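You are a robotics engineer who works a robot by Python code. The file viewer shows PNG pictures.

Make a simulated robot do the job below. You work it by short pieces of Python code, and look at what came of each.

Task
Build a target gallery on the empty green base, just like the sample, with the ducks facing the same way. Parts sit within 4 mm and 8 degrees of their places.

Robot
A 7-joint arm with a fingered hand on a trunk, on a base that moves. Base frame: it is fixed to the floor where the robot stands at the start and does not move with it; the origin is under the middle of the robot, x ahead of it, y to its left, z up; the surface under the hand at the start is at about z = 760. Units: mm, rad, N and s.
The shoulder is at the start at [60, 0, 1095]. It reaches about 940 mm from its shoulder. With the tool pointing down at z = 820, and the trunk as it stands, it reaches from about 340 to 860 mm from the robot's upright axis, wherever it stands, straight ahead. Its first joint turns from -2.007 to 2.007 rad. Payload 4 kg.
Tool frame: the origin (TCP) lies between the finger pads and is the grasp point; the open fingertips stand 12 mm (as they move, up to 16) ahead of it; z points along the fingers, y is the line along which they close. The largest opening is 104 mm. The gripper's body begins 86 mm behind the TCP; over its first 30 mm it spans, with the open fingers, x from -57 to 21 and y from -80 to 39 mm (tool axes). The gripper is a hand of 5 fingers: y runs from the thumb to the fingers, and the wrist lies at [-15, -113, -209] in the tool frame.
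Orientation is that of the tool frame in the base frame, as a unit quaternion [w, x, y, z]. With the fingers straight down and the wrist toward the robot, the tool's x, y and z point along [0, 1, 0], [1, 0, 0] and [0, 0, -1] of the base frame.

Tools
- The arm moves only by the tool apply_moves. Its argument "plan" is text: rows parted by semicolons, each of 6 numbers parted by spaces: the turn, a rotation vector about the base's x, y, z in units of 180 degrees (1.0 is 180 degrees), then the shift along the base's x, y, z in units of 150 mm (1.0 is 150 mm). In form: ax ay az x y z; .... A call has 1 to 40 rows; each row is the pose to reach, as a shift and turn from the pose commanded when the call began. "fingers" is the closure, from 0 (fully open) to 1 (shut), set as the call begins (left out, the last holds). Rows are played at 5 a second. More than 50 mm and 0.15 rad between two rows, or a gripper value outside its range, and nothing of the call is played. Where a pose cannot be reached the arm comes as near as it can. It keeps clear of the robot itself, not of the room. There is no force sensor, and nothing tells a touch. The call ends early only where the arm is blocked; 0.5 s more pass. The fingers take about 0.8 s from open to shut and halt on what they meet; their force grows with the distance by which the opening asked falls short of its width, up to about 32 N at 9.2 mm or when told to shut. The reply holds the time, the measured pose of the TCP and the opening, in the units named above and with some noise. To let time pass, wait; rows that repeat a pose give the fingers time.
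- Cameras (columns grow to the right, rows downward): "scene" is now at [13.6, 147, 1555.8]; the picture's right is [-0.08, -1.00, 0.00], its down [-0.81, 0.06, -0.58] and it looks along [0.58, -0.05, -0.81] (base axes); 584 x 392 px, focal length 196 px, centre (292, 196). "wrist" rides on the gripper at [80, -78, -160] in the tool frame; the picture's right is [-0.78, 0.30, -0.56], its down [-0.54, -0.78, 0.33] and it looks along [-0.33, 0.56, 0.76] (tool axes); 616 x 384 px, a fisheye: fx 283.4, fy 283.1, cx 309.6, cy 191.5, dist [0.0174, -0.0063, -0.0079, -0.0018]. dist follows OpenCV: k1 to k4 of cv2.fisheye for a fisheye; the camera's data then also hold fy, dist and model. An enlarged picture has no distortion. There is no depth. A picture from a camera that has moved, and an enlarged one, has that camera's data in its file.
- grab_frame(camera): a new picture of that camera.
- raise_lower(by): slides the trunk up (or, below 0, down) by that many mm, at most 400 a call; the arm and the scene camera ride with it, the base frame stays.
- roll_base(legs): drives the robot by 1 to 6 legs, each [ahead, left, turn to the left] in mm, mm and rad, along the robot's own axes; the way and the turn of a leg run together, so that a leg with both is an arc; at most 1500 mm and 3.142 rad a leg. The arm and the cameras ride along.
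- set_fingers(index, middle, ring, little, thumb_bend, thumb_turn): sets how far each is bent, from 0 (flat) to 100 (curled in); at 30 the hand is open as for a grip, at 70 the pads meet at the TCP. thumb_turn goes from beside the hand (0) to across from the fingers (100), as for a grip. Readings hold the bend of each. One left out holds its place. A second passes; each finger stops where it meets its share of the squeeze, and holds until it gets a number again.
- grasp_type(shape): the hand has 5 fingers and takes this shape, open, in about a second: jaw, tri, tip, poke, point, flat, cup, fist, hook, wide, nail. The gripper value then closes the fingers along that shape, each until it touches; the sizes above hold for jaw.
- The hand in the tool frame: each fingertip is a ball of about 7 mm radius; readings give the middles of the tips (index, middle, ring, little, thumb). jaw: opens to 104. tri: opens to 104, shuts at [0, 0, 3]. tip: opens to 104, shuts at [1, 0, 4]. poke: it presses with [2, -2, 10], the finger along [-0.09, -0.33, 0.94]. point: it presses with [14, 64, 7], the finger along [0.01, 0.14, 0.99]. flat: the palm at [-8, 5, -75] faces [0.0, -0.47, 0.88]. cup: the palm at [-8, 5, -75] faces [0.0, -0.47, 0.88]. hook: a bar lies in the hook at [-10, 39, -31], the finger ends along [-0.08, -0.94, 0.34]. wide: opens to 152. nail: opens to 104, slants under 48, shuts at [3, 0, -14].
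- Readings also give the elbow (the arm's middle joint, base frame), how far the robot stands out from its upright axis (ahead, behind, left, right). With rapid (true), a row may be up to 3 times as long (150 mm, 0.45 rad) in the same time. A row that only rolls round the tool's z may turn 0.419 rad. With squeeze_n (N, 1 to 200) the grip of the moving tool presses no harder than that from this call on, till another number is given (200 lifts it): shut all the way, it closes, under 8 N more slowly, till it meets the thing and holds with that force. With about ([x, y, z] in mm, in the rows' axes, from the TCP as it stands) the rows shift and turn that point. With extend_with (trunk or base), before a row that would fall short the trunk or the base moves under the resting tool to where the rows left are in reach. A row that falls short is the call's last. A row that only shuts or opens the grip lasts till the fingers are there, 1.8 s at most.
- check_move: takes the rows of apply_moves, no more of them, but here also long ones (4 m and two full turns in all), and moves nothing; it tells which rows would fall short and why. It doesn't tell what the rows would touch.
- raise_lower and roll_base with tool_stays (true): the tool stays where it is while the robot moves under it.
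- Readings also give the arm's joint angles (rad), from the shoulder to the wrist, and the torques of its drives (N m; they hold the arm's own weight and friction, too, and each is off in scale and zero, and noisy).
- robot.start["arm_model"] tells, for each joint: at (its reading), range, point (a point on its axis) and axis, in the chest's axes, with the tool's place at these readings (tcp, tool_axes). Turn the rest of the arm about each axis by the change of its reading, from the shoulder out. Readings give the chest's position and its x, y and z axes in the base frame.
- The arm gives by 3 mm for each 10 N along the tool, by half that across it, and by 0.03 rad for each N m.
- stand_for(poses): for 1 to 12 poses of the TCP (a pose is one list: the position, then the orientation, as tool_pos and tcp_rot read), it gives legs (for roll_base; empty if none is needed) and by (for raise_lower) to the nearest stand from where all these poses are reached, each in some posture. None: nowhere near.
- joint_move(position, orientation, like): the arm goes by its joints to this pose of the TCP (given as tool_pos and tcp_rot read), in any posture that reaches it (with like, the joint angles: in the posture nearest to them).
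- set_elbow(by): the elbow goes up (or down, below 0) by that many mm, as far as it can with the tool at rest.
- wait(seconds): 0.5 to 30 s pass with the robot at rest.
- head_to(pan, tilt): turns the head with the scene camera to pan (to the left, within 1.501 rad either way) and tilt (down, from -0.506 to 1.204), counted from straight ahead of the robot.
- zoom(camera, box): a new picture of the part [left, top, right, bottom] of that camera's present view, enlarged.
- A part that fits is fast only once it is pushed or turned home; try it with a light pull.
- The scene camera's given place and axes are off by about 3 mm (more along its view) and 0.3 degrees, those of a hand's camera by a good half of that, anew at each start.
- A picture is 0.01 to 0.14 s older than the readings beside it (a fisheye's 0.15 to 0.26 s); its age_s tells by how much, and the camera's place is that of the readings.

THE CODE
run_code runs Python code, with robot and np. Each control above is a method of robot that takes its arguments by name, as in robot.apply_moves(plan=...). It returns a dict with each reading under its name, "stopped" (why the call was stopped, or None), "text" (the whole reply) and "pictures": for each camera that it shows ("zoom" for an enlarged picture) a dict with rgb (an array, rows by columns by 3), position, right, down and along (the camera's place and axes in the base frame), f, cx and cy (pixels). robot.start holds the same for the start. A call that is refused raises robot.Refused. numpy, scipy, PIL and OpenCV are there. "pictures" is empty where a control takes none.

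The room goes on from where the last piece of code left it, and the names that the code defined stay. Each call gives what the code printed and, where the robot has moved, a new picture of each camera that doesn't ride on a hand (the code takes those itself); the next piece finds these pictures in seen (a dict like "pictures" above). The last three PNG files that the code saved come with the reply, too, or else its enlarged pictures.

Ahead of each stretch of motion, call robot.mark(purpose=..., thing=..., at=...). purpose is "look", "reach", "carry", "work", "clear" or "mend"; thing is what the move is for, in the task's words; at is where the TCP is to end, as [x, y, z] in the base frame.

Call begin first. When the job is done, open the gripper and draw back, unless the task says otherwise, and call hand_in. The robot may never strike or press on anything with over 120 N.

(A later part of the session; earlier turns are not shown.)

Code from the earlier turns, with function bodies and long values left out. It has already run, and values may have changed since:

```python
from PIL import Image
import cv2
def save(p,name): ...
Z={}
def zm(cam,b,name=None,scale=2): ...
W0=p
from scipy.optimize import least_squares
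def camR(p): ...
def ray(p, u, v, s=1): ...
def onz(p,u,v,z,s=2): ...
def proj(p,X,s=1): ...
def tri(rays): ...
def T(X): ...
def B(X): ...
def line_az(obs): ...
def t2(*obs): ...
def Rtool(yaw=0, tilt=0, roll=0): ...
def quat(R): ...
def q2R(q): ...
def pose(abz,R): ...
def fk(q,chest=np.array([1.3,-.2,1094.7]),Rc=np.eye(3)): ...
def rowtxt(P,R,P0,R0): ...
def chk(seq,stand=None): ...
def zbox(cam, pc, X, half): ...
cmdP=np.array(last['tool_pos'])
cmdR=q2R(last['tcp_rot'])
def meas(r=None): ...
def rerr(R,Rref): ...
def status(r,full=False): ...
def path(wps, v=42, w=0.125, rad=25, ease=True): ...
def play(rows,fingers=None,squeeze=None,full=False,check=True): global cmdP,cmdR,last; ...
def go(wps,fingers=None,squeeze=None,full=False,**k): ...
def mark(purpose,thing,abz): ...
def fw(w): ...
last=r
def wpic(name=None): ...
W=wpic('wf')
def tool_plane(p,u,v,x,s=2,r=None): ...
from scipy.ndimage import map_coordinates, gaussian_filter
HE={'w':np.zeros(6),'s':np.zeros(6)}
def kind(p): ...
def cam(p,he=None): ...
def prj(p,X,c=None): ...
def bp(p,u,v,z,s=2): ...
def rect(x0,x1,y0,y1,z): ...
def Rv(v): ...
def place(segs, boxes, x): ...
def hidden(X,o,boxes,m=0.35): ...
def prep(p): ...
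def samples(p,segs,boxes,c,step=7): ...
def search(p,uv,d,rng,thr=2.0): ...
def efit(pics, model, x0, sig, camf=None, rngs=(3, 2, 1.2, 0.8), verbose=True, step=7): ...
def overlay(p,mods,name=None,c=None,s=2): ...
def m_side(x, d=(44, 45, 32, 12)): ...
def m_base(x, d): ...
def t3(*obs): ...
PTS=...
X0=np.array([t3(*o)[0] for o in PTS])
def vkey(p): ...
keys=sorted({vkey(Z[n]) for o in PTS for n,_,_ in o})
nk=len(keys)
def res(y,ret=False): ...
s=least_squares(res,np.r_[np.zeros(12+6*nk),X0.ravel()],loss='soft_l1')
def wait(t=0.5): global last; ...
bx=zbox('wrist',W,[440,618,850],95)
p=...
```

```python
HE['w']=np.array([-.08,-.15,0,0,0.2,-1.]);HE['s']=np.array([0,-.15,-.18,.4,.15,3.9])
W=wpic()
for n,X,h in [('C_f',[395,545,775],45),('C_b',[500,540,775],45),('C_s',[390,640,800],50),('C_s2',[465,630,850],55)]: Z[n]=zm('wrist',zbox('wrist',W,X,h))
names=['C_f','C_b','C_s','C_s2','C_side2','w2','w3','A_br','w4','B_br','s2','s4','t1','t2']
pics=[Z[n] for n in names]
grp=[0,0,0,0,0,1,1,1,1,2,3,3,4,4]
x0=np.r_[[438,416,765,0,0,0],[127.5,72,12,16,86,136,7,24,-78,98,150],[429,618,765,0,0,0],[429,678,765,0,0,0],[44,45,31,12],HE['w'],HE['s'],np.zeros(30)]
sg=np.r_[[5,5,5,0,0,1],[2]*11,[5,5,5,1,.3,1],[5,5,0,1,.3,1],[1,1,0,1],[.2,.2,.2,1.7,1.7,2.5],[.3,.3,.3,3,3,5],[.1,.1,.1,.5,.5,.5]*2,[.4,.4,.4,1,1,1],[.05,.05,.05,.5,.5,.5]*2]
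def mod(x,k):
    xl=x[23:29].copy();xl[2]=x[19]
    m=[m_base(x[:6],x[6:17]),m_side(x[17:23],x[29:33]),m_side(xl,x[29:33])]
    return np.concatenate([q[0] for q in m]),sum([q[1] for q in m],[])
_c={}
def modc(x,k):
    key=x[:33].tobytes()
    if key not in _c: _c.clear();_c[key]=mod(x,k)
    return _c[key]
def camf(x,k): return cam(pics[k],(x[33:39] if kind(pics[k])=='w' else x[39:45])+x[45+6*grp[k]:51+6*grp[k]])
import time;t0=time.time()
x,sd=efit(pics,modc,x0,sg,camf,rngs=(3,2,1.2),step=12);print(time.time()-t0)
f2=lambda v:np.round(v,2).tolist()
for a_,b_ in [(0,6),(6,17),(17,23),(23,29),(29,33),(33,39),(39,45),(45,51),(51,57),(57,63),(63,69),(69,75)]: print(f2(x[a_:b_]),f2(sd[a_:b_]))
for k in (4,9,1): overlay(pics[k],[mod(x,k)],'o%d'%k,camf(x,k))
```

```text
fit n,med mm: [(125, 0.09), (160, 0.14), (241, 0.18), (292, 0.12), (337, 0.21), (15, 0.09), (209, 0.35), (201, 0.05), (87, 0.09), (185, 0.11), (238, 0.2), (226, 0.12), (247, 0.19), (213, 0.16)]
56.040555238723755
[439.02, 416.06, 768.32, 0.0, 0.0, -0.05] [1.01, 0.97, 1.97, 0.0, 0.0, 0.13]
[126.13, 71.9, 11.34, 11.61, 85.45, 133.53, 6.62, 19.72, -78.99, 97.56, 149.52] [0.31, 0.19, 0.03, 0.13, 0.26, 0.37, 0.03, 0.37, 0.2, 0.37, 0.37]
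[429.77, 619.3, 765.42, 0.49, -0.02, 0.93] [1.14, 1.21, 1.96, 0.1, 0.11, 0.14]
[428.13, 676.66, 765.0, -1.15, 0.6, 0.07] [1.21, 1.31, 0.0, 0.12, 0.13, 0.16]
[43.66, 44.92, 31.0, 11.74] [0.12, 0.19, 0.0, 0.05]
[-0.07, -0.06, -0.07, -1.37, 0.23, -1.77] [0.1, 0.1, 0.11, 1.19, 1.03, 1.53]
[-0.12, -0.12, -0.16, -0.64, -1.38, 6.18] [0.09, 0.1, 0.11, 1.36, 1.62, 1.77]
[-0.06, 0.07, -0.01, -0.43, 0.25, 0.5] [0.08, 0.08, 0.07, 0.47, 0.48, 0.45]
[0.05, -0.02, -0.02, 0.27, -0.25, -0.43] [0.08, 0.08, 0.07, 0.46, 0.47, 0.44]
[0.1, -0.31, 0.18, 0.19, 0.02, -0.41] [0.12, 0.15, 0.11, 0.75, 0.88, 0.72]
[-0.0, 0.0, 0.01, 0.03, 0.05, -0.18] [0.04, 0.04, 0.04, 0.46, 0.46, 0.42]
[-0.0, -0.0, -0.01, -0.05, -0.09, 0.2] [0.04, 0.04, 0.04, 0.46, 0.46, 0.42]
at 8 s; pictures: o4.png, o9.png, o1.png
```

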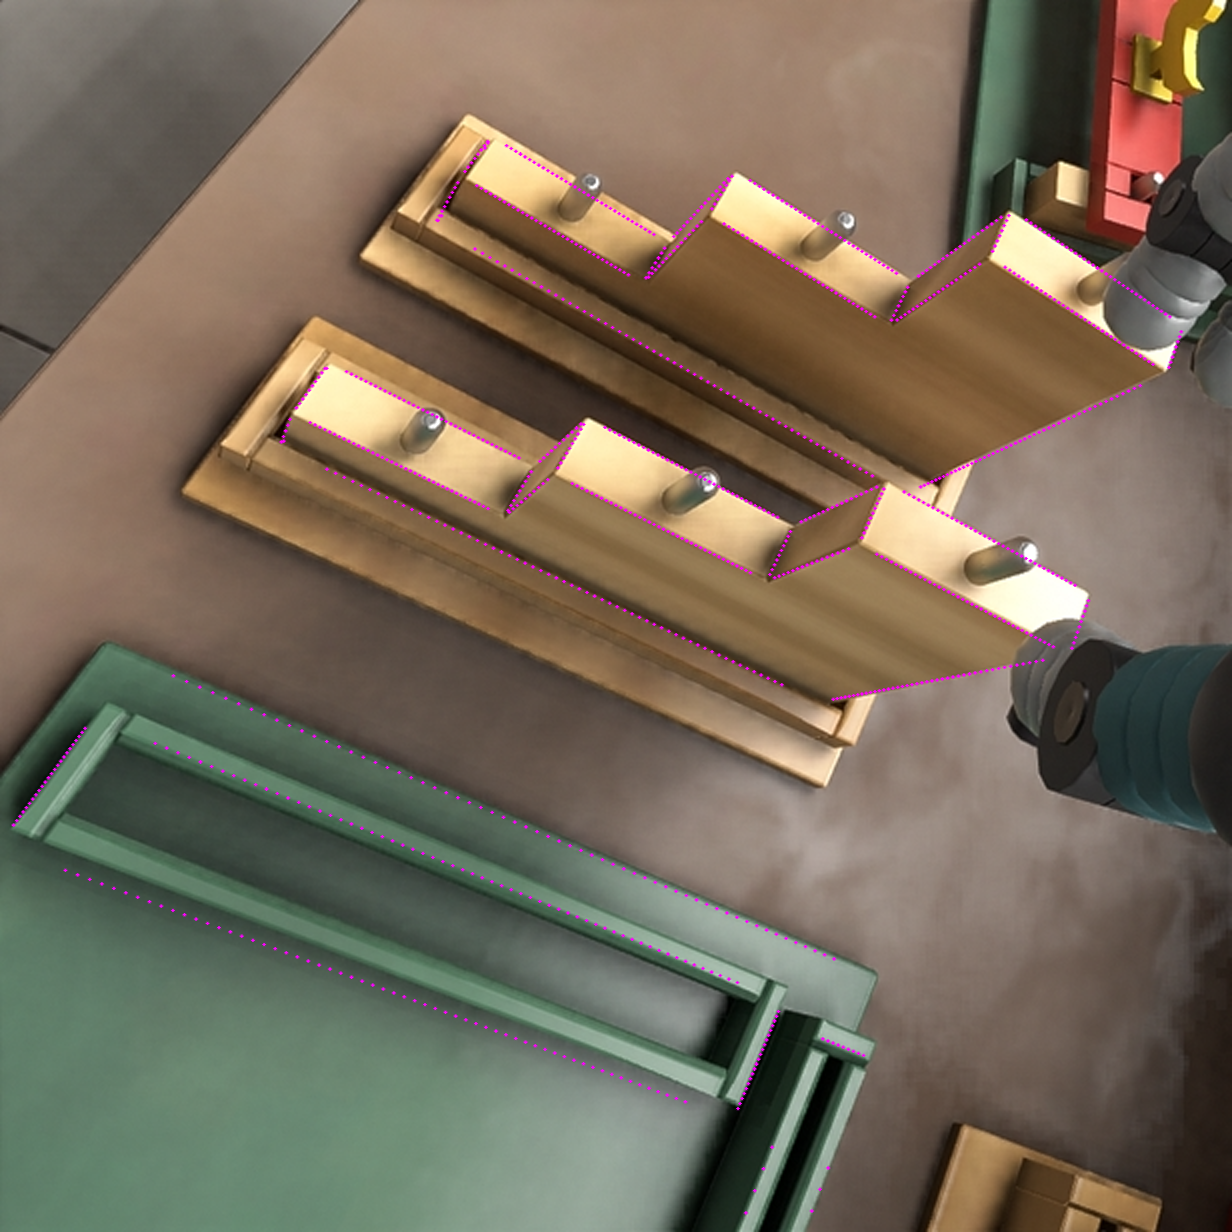

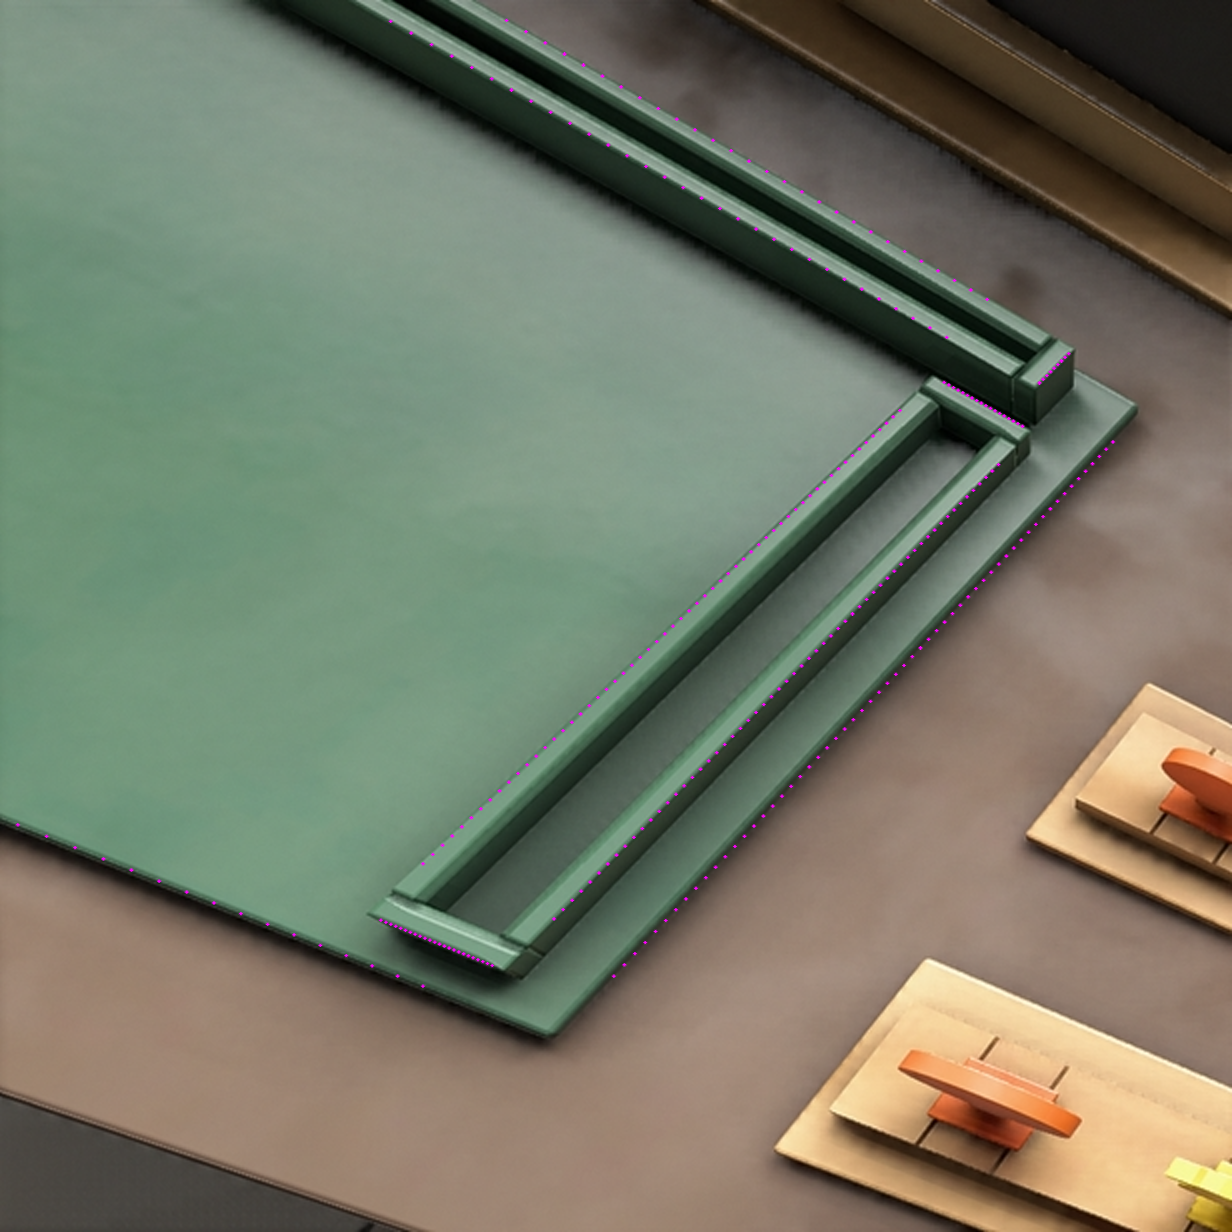

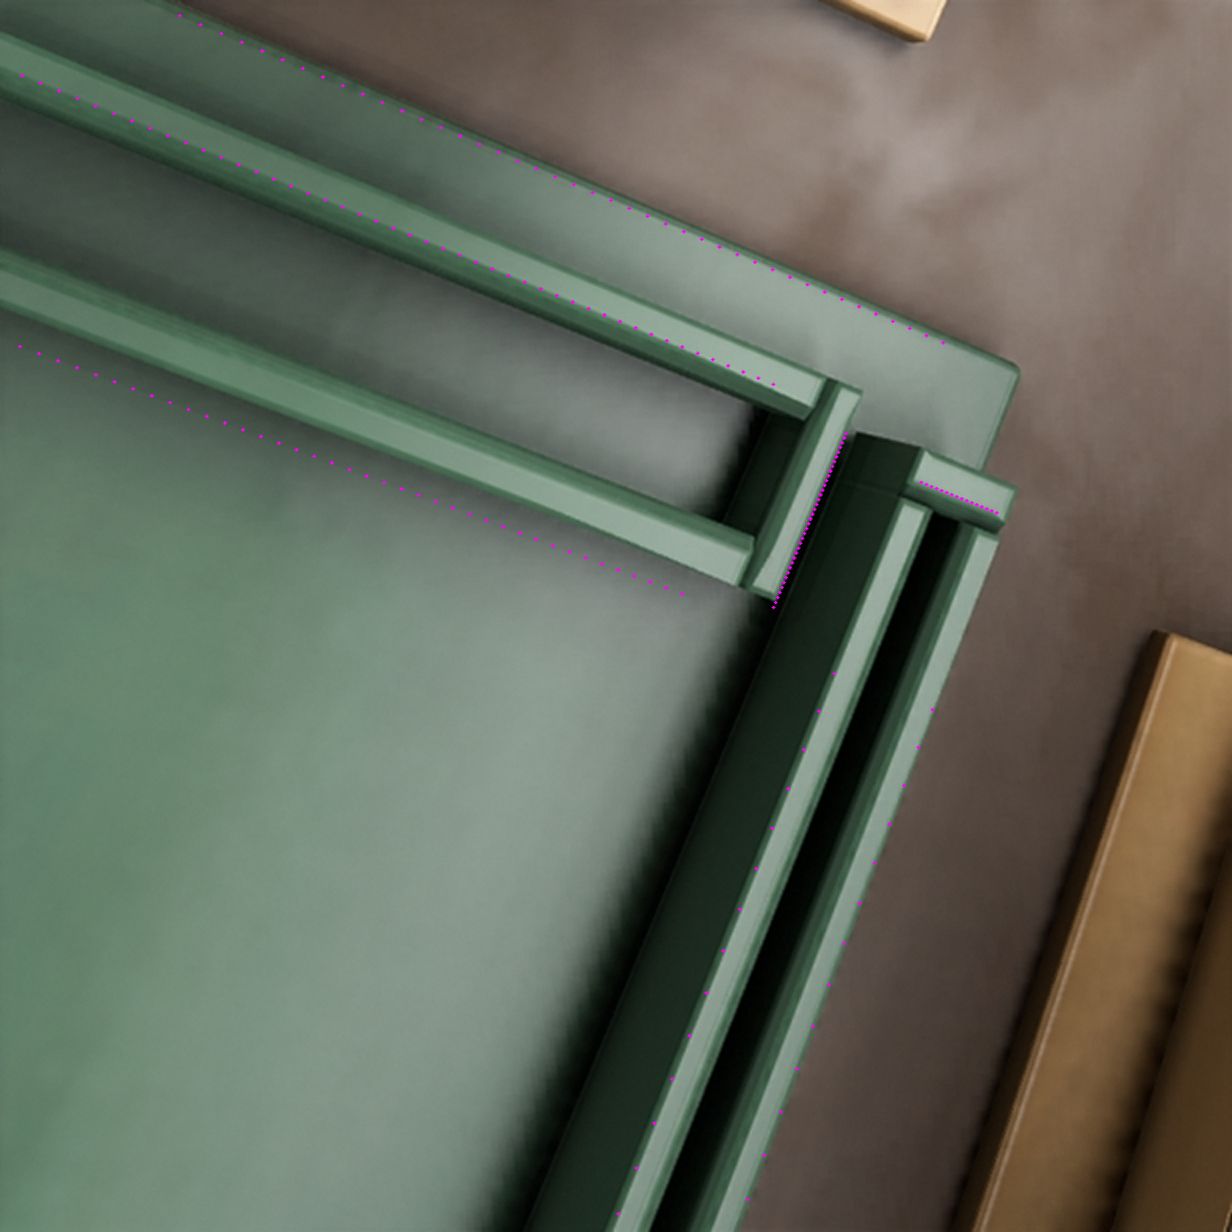

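```python
NAN=(np.nan,)*3
def rect(x0,x1,y0,y1,z,pol=0):
    # pol=1: brighter inside, -1: brighter outside
    c=np.array([(x0,y0,z),(x1,y0,z),(x1,y1,z),(x0,y1,z)],float);m=c.mean(0);S=[]
    for i in range(4):
        p,q=c[i],c[(i+1)%4];mid=(p+q)/2;v=(m-mid)/np.linalg.norm(m-mid)
        S.append((p,q,mid+pol*v if pol else NAN))
    return S
def place(segs,boxes,x):
    segs=np.array([tuple(s)+(NAN,) if len(s)==2 else s for s in segs],float) if isinstance(segs,list) else segs
    R=Rv(x[3:6]);t=np.array(x[:3]);return segs@R.T+t,[(R,t,np.array(lo,float),np.array(hi,float)) for lo,hi in boxes]
def samples(p,segs,boxes,c,step=7):
    a=prj(p,segs[:,0],c);b=prj(p,segs[:,1],c);ln=np.linalg.norm(a-b,axis=1)
    ns=np.clip(np.nan_to_num(ln/step),1,250).astype(int);idx=np.repeat(np.arange(len(segs)),ns)
    L3=np.linalg.norm(segs[:,0]-segs[:,1],axis=1);mg=np.clip(1.2/np.maximum(L3,1e-6),0,.25)
    ts=np.concatenate([(np.arange(n)+.5)/n*(1-2*m)+m for n,m in zip(ns,mg)])[:,None]
    X=segs[idx,0]*(1-ts)+segs[idx,1]*ts;uv=prj(p,X,c);H,Wd=p['rgb'].shape[:2]
    ok=(uv[:,0]>6)&(uv[:,0]<Wd-6)&(uv[:,1]>6)&(uv[:,1]<H-6)&~hidden(X,c[1],boxes)&(((X-c[1])@c[0])[:,2]>20)
    if 'mask' in p: ok&=~p['mask'][np.clip(uv[:,1].astype(int),0,H-1),np.clip(uv[:,0].astype(int),0,Wd-1)]
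    d=(b-a)/(ln[:,None]+1e-9);pol=np.nan_to_num(np.sign(((prj(p,segs[:,2],c)-a)*np.c_[-d[:,1],d[:,0]]).sum(1)))
    return idx[ok],ts[ok],uv[ok],np.c_[d,pol][idx][ok]
def search(p,uv,d,rng,thr=2.0):
    pol=d[:,2];d=d[:,:2]
    g=prep(p);n=np.c_[-d[:,1],d[:,0]];k=np.arange(-rng-1,rng+1.01,0.5);prof=0
    for l in (-2,0,2,-1,1):
        q=uv[:,None]+n[:,None]*k[None,:,None]+d[:,None]*l-0.5
        prof=prof+np.stack([map_coordinates(g[...,c],[q[...,1],q[...,0]],order=1,mode='nearest') for c in range(g.shape[2])],-1)/5
    dp=prof[:,2:]-prof[:,:-2];G=np.linalg.norm(dp,axis=2);kk=k[1:-1]
    G=np.where(pol[:,None]!=0,np.maximum(0,dp.sum(2)*pol[:,None]/np.sqrt(g.shape[2])),G)
    pk=np.zeros_like(G,bool);pk[:,1:-1]=(G[:,1:-1]>=G[:,:-2])&(G[:,1:-1]>=G[:,2:])
    sc=np.where(pk,np.sqrt(G)*np.exp(-0.5*(kk/(0.9*rng))**2),0);j=np.clip(sc.argmax(1),1,len(kk)-2);i=np.arange(len(uv))
    y0,y1,y2=G[i,j-1],G[i,j],G[i,j+1];den=y0-2*y1+y2
    off=kk[j]+0.5*np.clip(np.where(den<-1e-6,0.5*(y0-y2)/np.minimum(den,-1e-6),0),-1,1)
    return uv+n*off[:,None],n,(y1>thr)&(sc.max(1)>0)
def efit(pics,model,x0,sig,camf=None,rngs=(3,3,2,1.2,0.8),verbose=True,step=7,xi=None):
    x0=np.array(x0,float);sig=np.array(sig,float);x=x0.copy() if xi is None else np.array(xi,float);fr=np.where(sig>0)[0]
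    camf=camf or (lambda x,k,C=[cam(p) for p in pics]:C[k])
    def models(x):
        m=model(x);return m if isinstance(m,list) else [m]*len(pics)
    for rg in rngs:
        D=[];M=models(x)
        for k,p in enumerate(pics):
            segs,boxes=M[k];c=camf(x,k);idx,ts,uv,d=samples(p,segs,boxes,c,step)
            if len(idx)==0: continue
            X=segs[idx,0]*(1-ts)+segs[idx,1]*ts;sc=p['f']/np.median(((X-c[1])@c[0])[:,2])
            q,n,ok=search(p,uv,d,max(2,int(round(rg*sc))))
            if ok.any(): D.append((k,idx[ok],ts[ok],q[ok],n[ok],max(0.5,0.15*sc,0.2*rg*sc),sc))
        def res(x):
            M=models(x);return np.concatenate([((prj(pics[k],M[k][0][idx,0]*(1-ts)+M[k][0][idx,1]*ts,camf(x,k))-q)*n).sum(1)/s for k,idx,ts,q,n,s,sc in D])
        e=res(x);J=np.zeros((len(e),len(fr)))
        for i,j in enumerate(fr):
            xx=x.copy();xx[j]+=1e-3;J[:,i]=(res(xx)-e)/1e-3
        dx=np.zeros(len(fr))
        for it in range(25):
            ee=e+J@dx;w=0.35/(1+ee**2*(min(1,0.1*(it+1))))**1.5
            A=J.T@(J*w[:,None])+np.diag(1/sig[fr]**2);dx=np.linalg.solve(A,-J.T@(w*e)-(x-x0)[fr]/sig[fr]**2)
        x[fr]+=dx
    sd=np.zeros(len(x));sd[fr]=np.sqrt(np.diag(np.linalg.inv(A)))
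    if verbose:
        e=res(x);i=0;o=[]
        for k,idx,ts,q,n,s,sc in D: o.append((len(idx),round(float(np.median(np.abs(e[i:i+len(idx)]))*s/sc),2)));i+=len(idx)
        print(' fit n,med mm:',o)
    return x,sd
def overlay(p,mods,name=None,c=None,s=2):
    im=cv2.resize(p['rgb'],None,fx=s,fy=s,interpolation=cv2.INTER_CUBIC).copy();c=c or cam(p)
    boxes=sum([m[1] for m in mods],[])
    for (segs,_),col in zip(mods,[(255,0,255),(0,255,255),(0,0,255),(0,255,0)]*5):
        _,_,uv,_=samples(p,segs,boxes,c,4)
        for u,v in uv*s: cv2.circle(im,(int((u-.5)*16),int((v-.5)*16)),18,col,-1,cv2.LINE_AA,4)
    if name: Image.fromarray(im).save(name+'.png')
    return im
def m_base(x,d):
    sb,sl,sw,sh,ba,bl,bw,bh,p0,p1,pw,tw=d;S=rect(p0,p1,-pw,pw,0);Bx=[]
    for y in (-sb,sb):
        S+=rect(-sl,sl,y-sw,y+sw,sh,1)+rect(-sl+tw,sl-tw,y-sw+tw,y+sw-tw,sh,-1);Bx+=[((-sl,y-sw,0),(sl,y+sw,sh))]
    S+=rect(ba-bw,ba+bw,-bl,bl,bh,1)+rect(ba-bw+tw,ba+bw-tw,-bl+tw,bl-tw,bh,-1);Bx+=[((ba-bw,-bl,0),(ba+bw,bl,bh))]
    return place(S,Bx,x)
def m_side(x,d=(44,45,32,12),zmin=0):
    L,H,h1,t=d;t/=2;xs=[-1.5*L,-.5*L,.5*L,1.5*L];hs=[h1,h1+H,h1+2*H];S=[]
    prof=[(xs[0],zmin),(xs[0],hs[0]),(xs[1],hs[0]),(xs[1],hs[1]),(xs[2],hs[1]),(xs[2],hs[2]),(xs[3],hs[2]),(xs[3],zmin)]
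    for i in range(8 if zmin==0 else 7):
        p,q=prof[i],prof[(i+1)%8]
        S+=[((p[0],y,p[1]),(q[0],y,q[1])) for y in (-t,t)]
        if zmin==0 or i>0: S+=[((p[0],-t,p[1]),(p[0],t,p[1]))]
    return place(S,[((xs[i],-t,0),(xs[3],t,hs[i])) for i in range(3)],x)
def join(m): return np.concatenate([q[0] for q in m]),sum([q[1] for q in m],[])
x0=np.r_[[438.5,417,766,0,0,0],[128,71.6,11.3,14,85.5,136,6.6,22,-79,97.5,150,3],[429.5,618.5,765,0,0,0],[429,678,765,0,0,0],[44,45,31,11.8],np.zeros(6),np.zeros(6),np.zeros(30)]
sg=np.r_[[5,5,5,0,0,1],[2]*11,[.5],[5,5,5,1,.3,1],[5,5,0,1,.3,1],[1,1,0,1],[.2,.2,.2,1.7,1.7,2.5],[.3,.3,.3,3,3,5],[.1,.1,.1,.5,.5,.5]*2,[.4,.4,.4,1,1,1],[.05,.05,.05,.5,.5,.5]*2]
xi=x0.copy();xi[34:40]=[-.07,-.1,-.05,-.5,.2,-1];xi[40:46]=[-.1,-.12,-.16,-.3,-1,5];xi[58:64]=[.1,-.3,.18,.2,0,-.4]
def mod(x):
    xl=x[24:30].copy();xl[2]=x[20]
    return join([m_base(x[:6],x[6:18]),m_side(x[18:24],x[30:34],14),m_side(xl,x[30:34],14)])
def camf(x,k): return cam(pics[k],(x[34:40] if kind(pics[k])=='w' else x[40:46])+x[46+6*grp[k]:52+6*grp[k]])
t0=time.time()
x,sd=efit(pics,mod,x0,sg,camf,rngs=(3,3,2,2,1.2,.8),step=10,xi=xi);print(time.time()-t0)
for a_,b_ in [(0,6),(6,18),(18,24),(24,30),(30,34),(34,40),(40,46),(46,52),(52,58),(58,64),(64,70),(70,76)]: print(f2(x[a_:b_]),f2(sd[a_:b_]))
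for k in (4,9,1): overlay(pics[k],[mod(x)],'o%d'%k,camf(x,k))
```

```text
 fit n,med mm: [(265, 0.13), (524, 0.22), (200, 0.05), (264, 0.07), (511, 0.16), (58, 0.11), (341, 0.41), (390, 0.08), (151, 0.08), (417, 0.13), (322, 0.18), (417, 0.22), (326, 0.22), (410, 0.26)]
8.323616027832031
[439.21, 416.42, 767.35, 0.0, 0.0, -0.1] [0.99, 0.94, 1.98, 0.0, 0.0, 0.13]
[128.08, 71.56, 11.34, 15.35, 85.2, 135.63, 6.57, 23.3, -78.8, 96.64, 149.64, 3.16] [0.32, 0.18, 0.03, 0.11, 0.23, 0.35, 0.03, 0.22, 0.2, 0.26, 0.37, 0.02]
[430.11, 618.52, 765.52, -0.01, 0.1, 0.76] [1.12, 1.19, 1.95, 0.1, 0.1, 0.14]
[429.52, 678.4, 765.0, 0.01, -0.01, 0.78] [1.2, 1.3, 0.0, 0.12, 0.11, 0.15]
[43.73, 45.02, 31.0, 11.8] [0.12, 0.17, 0.0, 0.04]
[-0.13, 0.01, -0.12, -0.77, -0.26, -2.71] [0.1, 0.09, 0.11, 1.17, 1.0, 1.5]
[0.23, 0.03, -0.11, -1.82, 3.46, 2.0] [0.08, 0.09, 0.11, 1.21, 1.45, 1.75]
[-0.05, 0.02, -0.07, -0.49, 0.42, 0.57] [0.07, 0.08, 0.07, 0.46, 0.47, 0.44]
[0.01, -0.01, 0.03, 0.3, -0.43, -0.49] [0.07, 0.08, 0.07, 0.45, 0.46, 0.42]
[-0.01, -0.22, 0.28, 0.51, -0.04, -0.75] [0.11, 0.14, 0.1, 0.71, 0.83, 0.67]
[-0.01, 0.01, -0.02, -0.09, 0.2, -0.07] [0.04, 0.04, 0.04, 0.46, 0.46, 0.41]
[0.02, -0.01, 0.02, 0.04, -0.1, 0.09] [0.04, 0.04, 0.04, 0.46, 0.46, 0.41]
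at 8 s; pictures: o4.png, o9.png, o1.png
```

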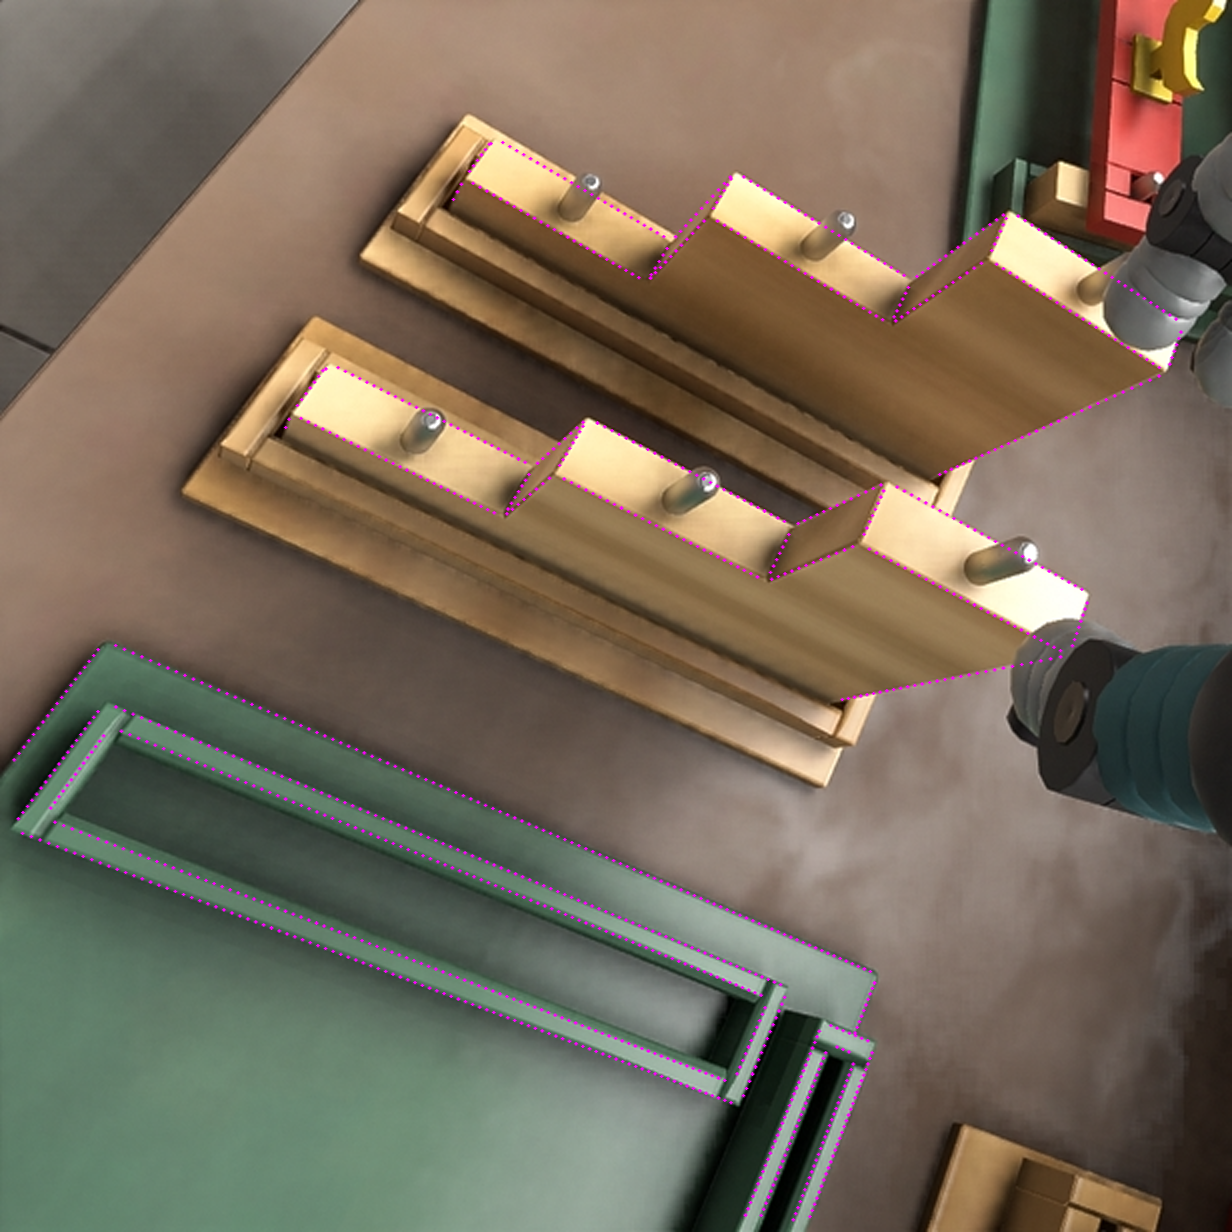

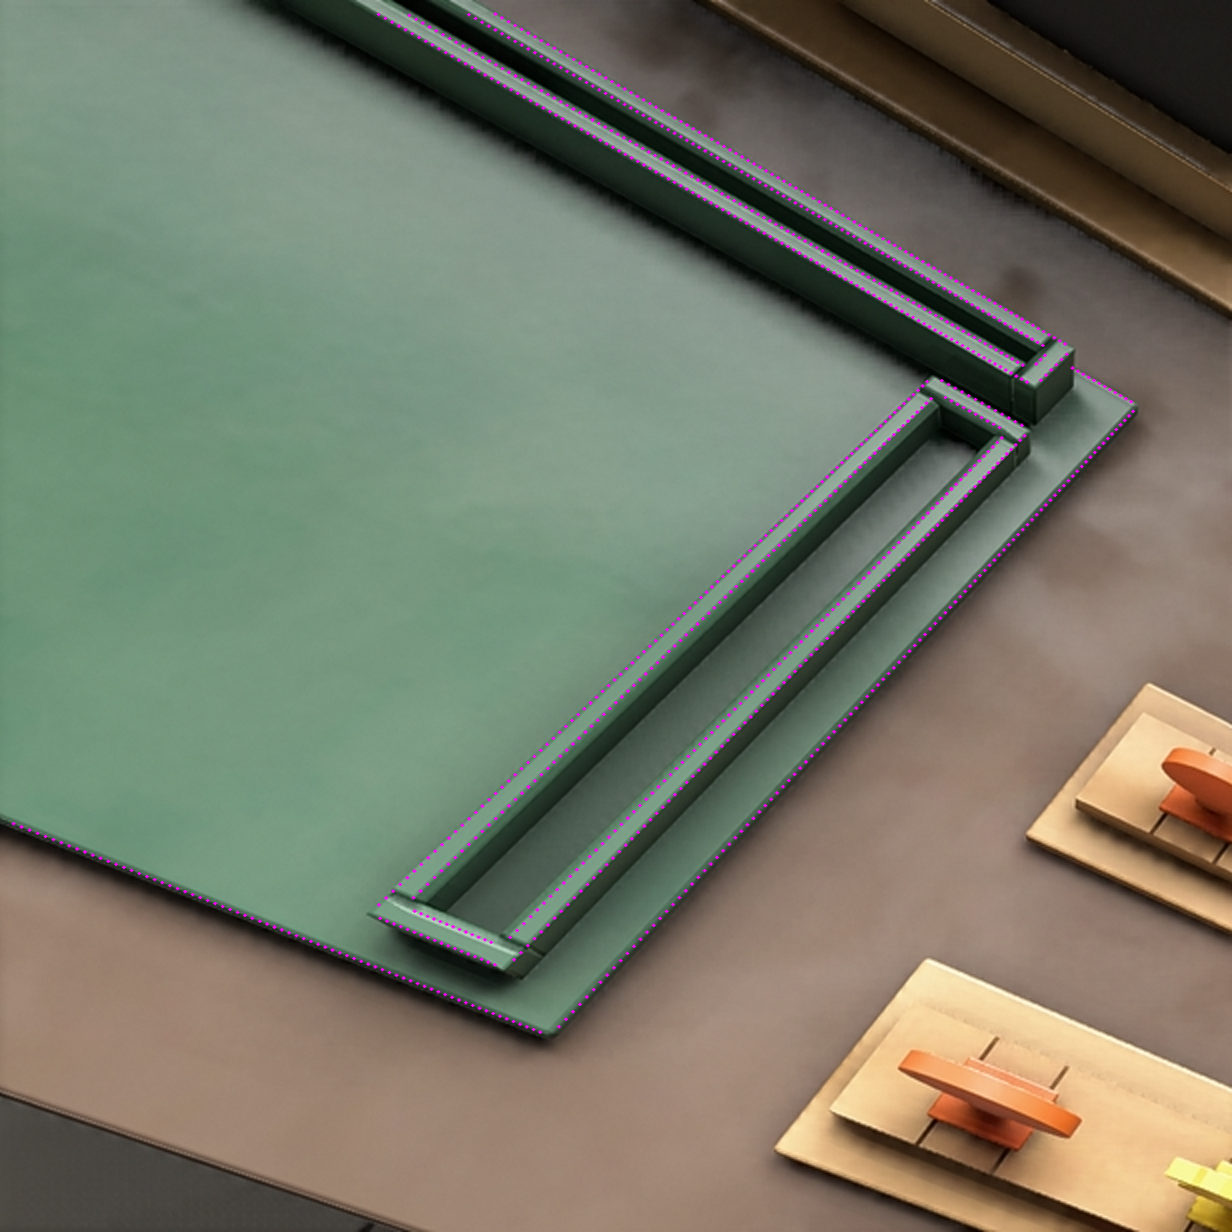

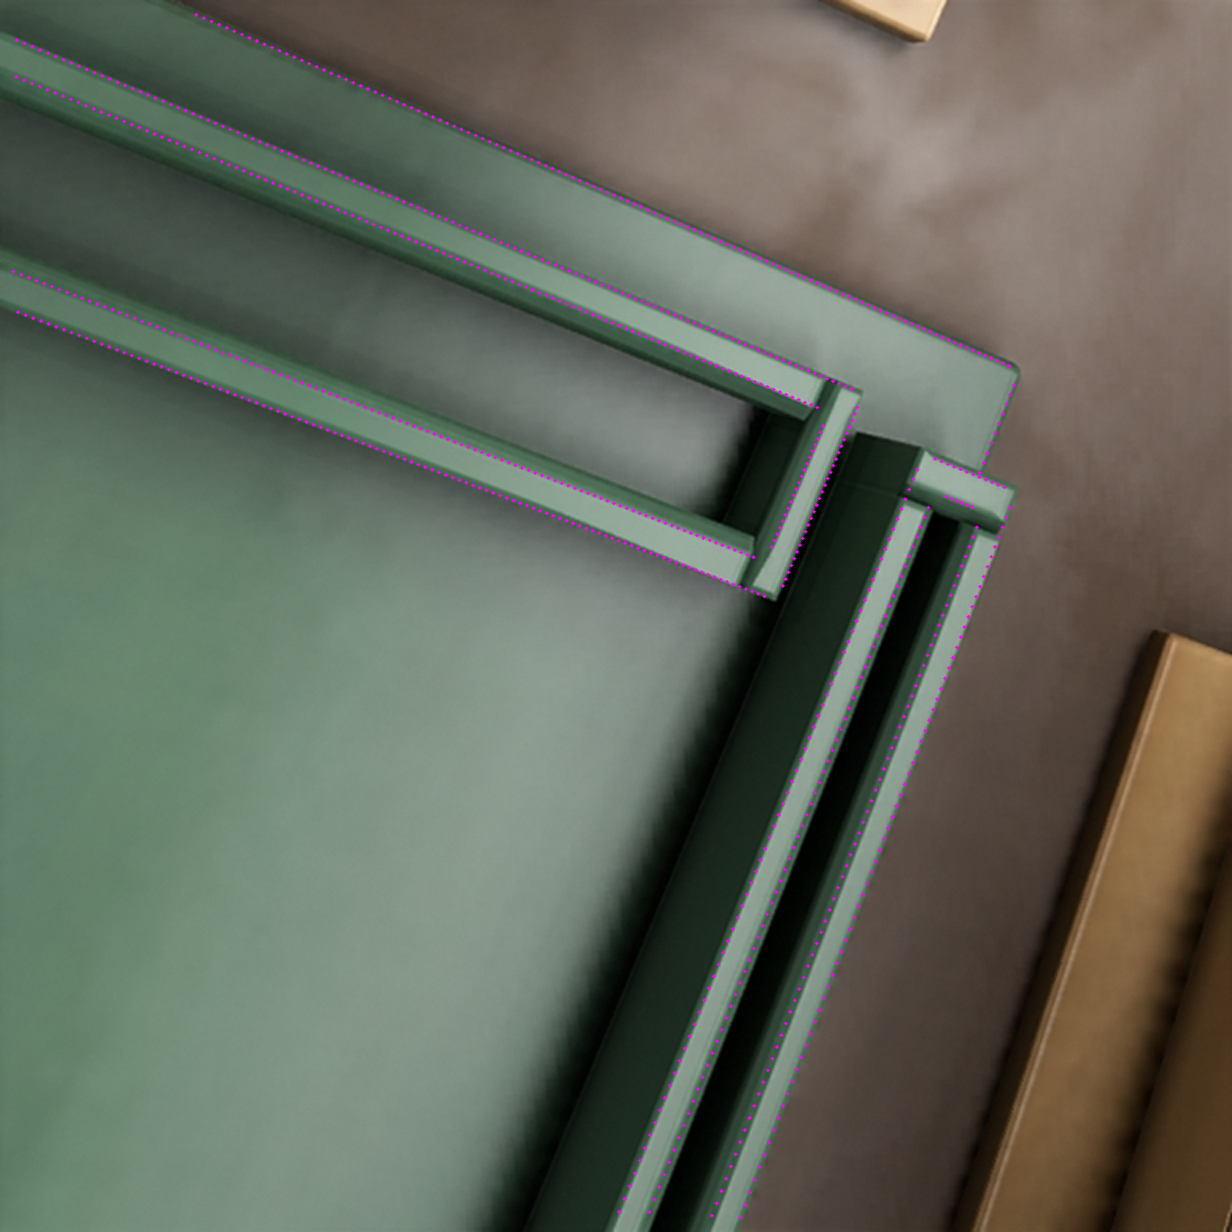

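```python
HE['w']=np.array([-.13,0,-.12,-.8,-.2,-2.5]);HE['s']=x[40:46].copy()
BD=x[6:18].copy();BX=x[:6].copy();SD=np.array([43.8,45,31,11.8]);SR=x[18:24].copy();SL=x[24:30].copy();SL[2]=SR[2]
def offs():
    P,R=meas();return P-T(cmdP),R@cmdR.T
def gom(wps,**k):
    # go so that the measured pose ends at the waypoints (the present lag of the arm is taken off)
    dP,dR=offs();return go([(np.array(p,float)-dP,dR.T@R) for p,R in wps],**k)
mark('reach','stepped side',[466,619,877])
gom([([466,619,925],Rtool(90.8,-1.5)),([466,619,877],Rtool(90.8,-1.5))],fingers=fw(23),v=25,full=True)
status(wait())
W=wpic()
zm('wrist',zbox('wrist',W,[460,619,870],55),'g1')
zm('scene',zbox('scene',seen['scene'],[466,620,880],40),'g2')
```

```text
t 9.9 pos [467.2 619.6 873.7] off [-0.1 -1.2 -1.1] rot off [-0.15, 0.22, 0.05] w 21.3 stopped None
 tips [[7.6, 19.3, 3.1], [-9.4, 18.3, 4.2], [-24.9, -7.4, -54.6], [-37.4, -7.6, -61.8], [0.0, -20.2, 2.8]] bend [61.0, 61.0, 95.0, 96.0, 62.0, 100.0] 
 q [0.077, 1.22, 1.086, 1.424, -0.648, 0.595, -0.728] tq [-0.38, -19.49, 6.47, -3.63, 0.27, -0.71, 0.02] elbow [ 356.3  202.  1217. ]
t 10.4 pos [467.3 619.7 873.8] off [ 0.1 -1.2 -1. ] rot off [-0.15, 0.22, 0.05] w 21.3 stopped None
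at 10 s; pictures: scene, g1.png, g2.png
```

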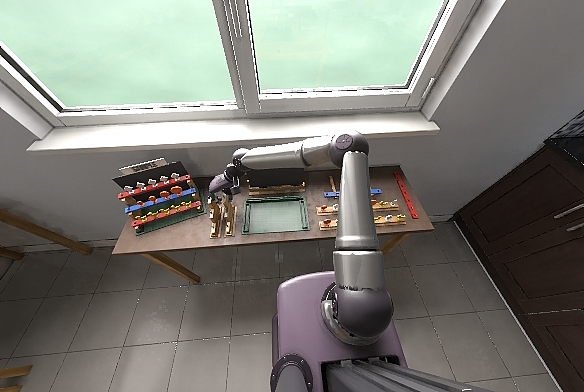

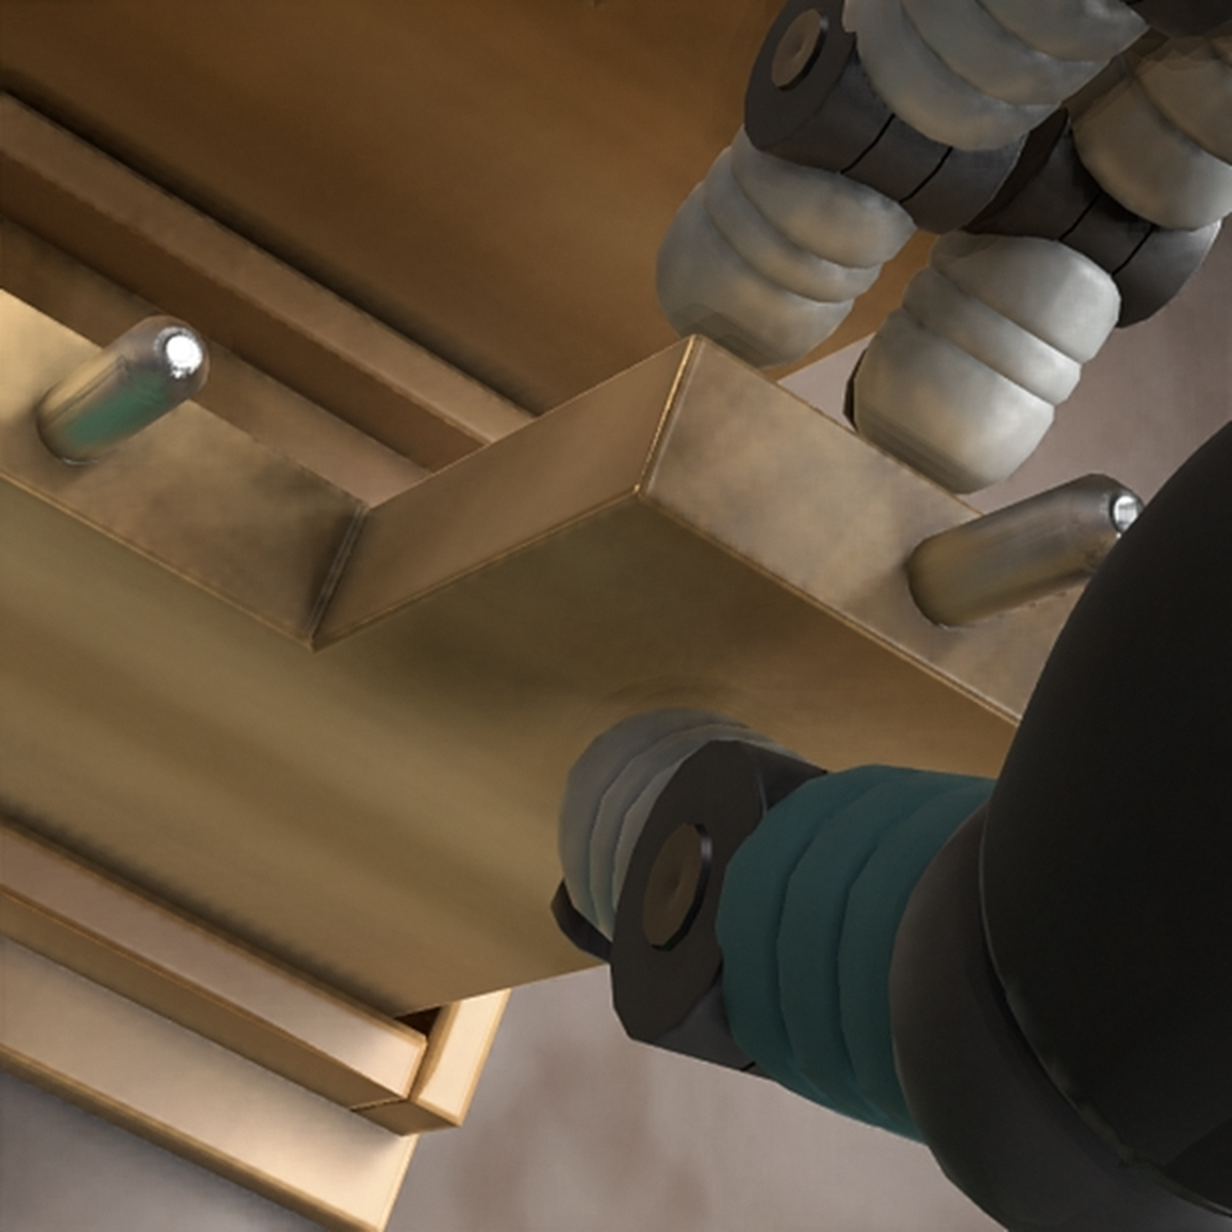

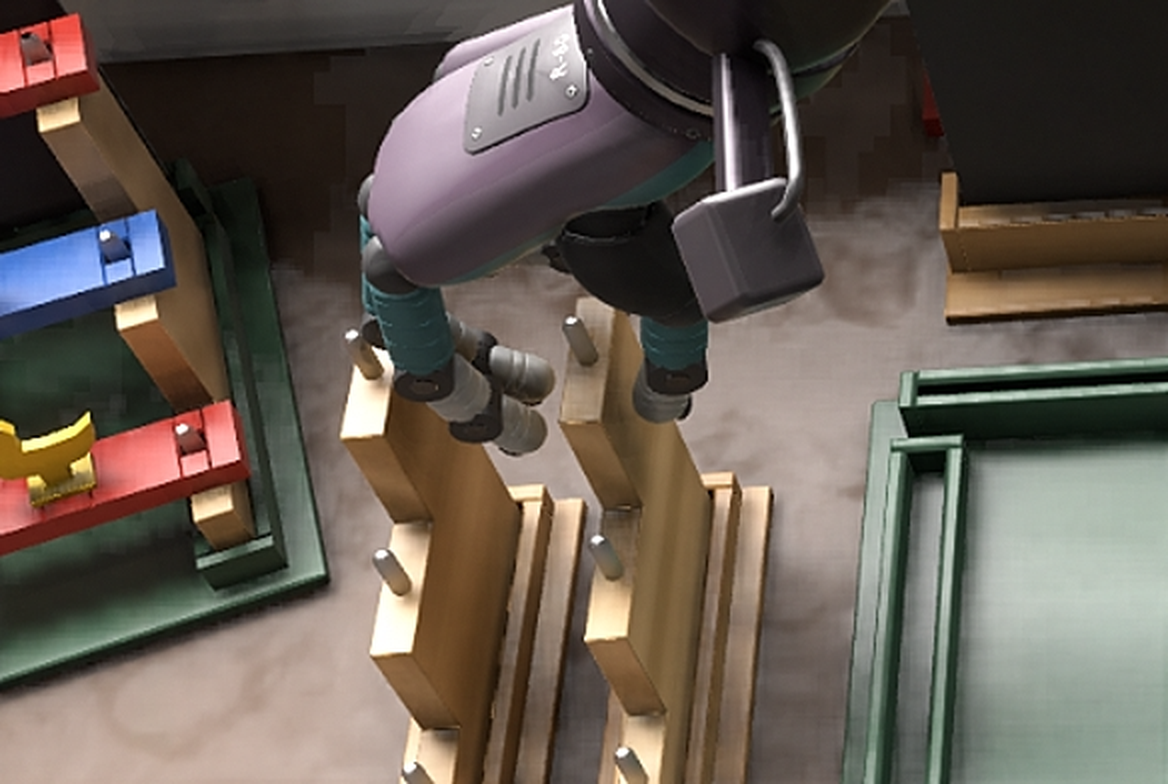

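```python
def shots(lst):
    W=wpic();return [zm('wrist',zbox('wrist',W,X,h)) for X,h in lst]
def camd(p,d,P):
    # camera moved by d (shift mm, turn deg in table axes about P)
    R,o=cam(p);Q=Rv(d[3:6]);return Q@R,P+Q@(o-P)+d[:3]
def localize(pics,m,rngs=(3,3,2,1.2,.8)):
    P,R=meas()
    d,sd=efit(pics,lambda x:m,np.zeros(6),[2,2,2,.4,.4,.4],lambda x,k:camd(pics[k],x,P),rngs=rngs)
    print(' loc corr',f2(d),'sd',f2(sd),'true tcp',P+d[:3],'true-cmd',P+d[:3]-T(cmdP));return d
ps=shots([([410,640,810],65),([470,560,775],60),([400,545,775],50)])
world=join([m_base(BX,BD),m_side(SR,SD,14),m_side(SL,SD,14)])
d=localize(ps,world)
print(T(ps[0]['position']),meas()[1].T@(ps[0]['position']-np.array(last['tool_pos'])))
overlay(ps[0],[world],'o0',camd(ps[0],d,meas()[0]));
```

```text
fit n,med mm: [(385, 0.05), (627, 0.23), (341, 0.21)]
 loc corr [2.63, -0.97, -1.15, -0.15, 0.35, 0.13] sd [0.07, 0.06, 0.06, 0.04, 0.05, 0.02] true tcp [470.  618.7 872.6] true-cmd [ 2.8 -2.1 -2.2]
[ 389.3  537.7 1033. ] [  80.4  -76.4 -160.8]
at 10 s; pictures: o0.png
```

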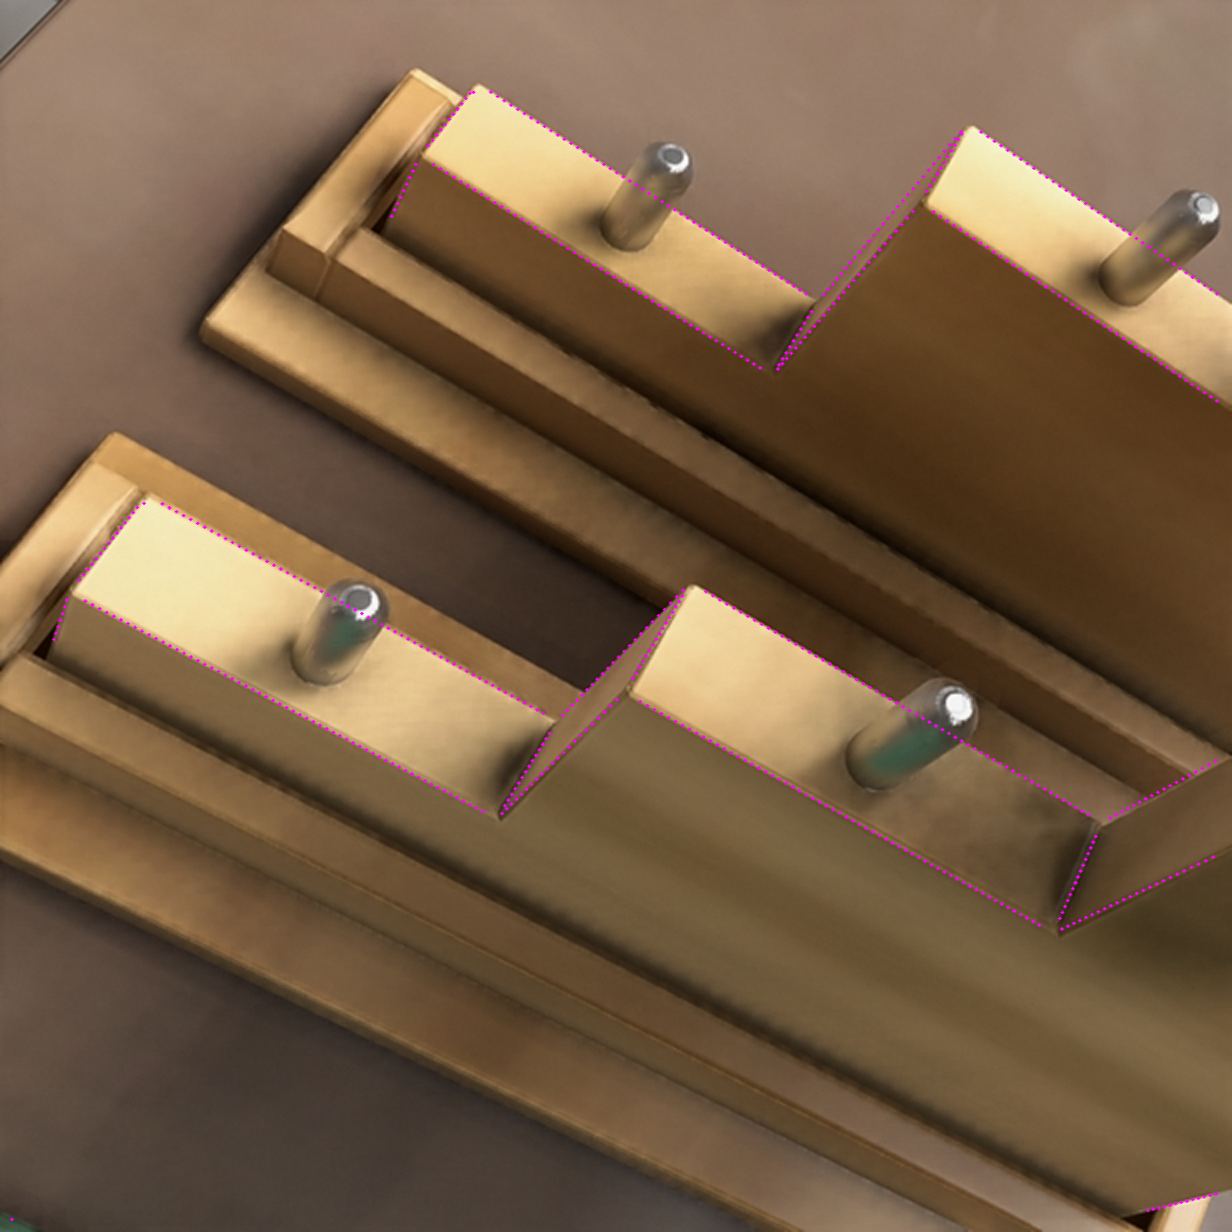

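```python
print(last['text'])
for k in (1,2): overlay(ps[k],[world],'o%d'%k,camd(ps[k],d,meas()[0]))
Dp=ps
for sel in ([0],[1,2]):
    localize([ps[k] for k in sel],world)
localize([Z[n] for n in ['C_f','C_b','C_s','C_s2','C_side2']],world);
```

```text
t: 10.4
tool_pos: [645.9, 430.4, 873.8]
tcp_rot: [-0.001, 0.16, 0.987, 0.014]
grip_width: 21.3
shape: tri
bend: [61.0, 61.0, 95.0, 96.0, 62.0, 100.0]
fingertips: [[7.6, 19.3, 3.1], [-9.4, 18.3, 4.2], [-24.9, -7.4, -54.6], [-37.4, -7.6, -61.8], [0.0, -20.2, 2.8]]
joint angles: [0.077, 1.22, 1.086, 1.424, -0.648, 0.595, -0.728]
joint torques: [0.16, -20.16, 6.57, -3.2, 0.35, -0.58, 0.08]
elbow: [403.0, 72.9, 1217.0]
trunk travel left (down, up): [-675.0, 315.0]
robot x, y, heading: [47.5, 223.1, -0.333]
stands out: [575.0, 276.0, 449.0, 276.0]
chest position: [48.9, 224.4, 1096.1]
chest axes: [[0.9451, -0.3268, -0.0019], [0.3268, 0.9451, -0.0013], [0.0022, 0.0005, 1.0]]
head pan, tilt: [-0.08, 0.948]
 fit n,med mm: [(384, 0.03)]
 loc corr [2.39, -0.97, -1.05, -0.14, 0.15, 0.05] sd [0.09, 0.08, 0.16, 0.05, 0.08, 0.05] true tcp [469.7 618.7 872.7] true-cmd [ 2.5 -2.1 -2.1]
 fit n,med mm: [(627, 0.2), (336, 0.11)]
 loc corr [1.72, -0.86, -1.8, -0.27, -0.25, 0.08] sd [0.24, 0.17, 0.17, 0.11, 0.13, 0.02] true tcp [469.1 618.8 872. ] true-cmd [ 1.8 -2.  -2.8]
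 fit n,med mm: [(351, 0.14), (634, 0.22), (296, 0.05), (384, 0.07), (732, 0.17)]
 loc corr [0.25, -0.39, -0.54, -0.03, -0.1, 0.02] sd [0.04, 0.03, 0.06, 0.02, 0.03, 0.01] true tcp [467.6 619.3 873.3] true-cmd [ 0.4 -1.6 -1.5]
at 10 s; pictures: o1.png, o2.png
```

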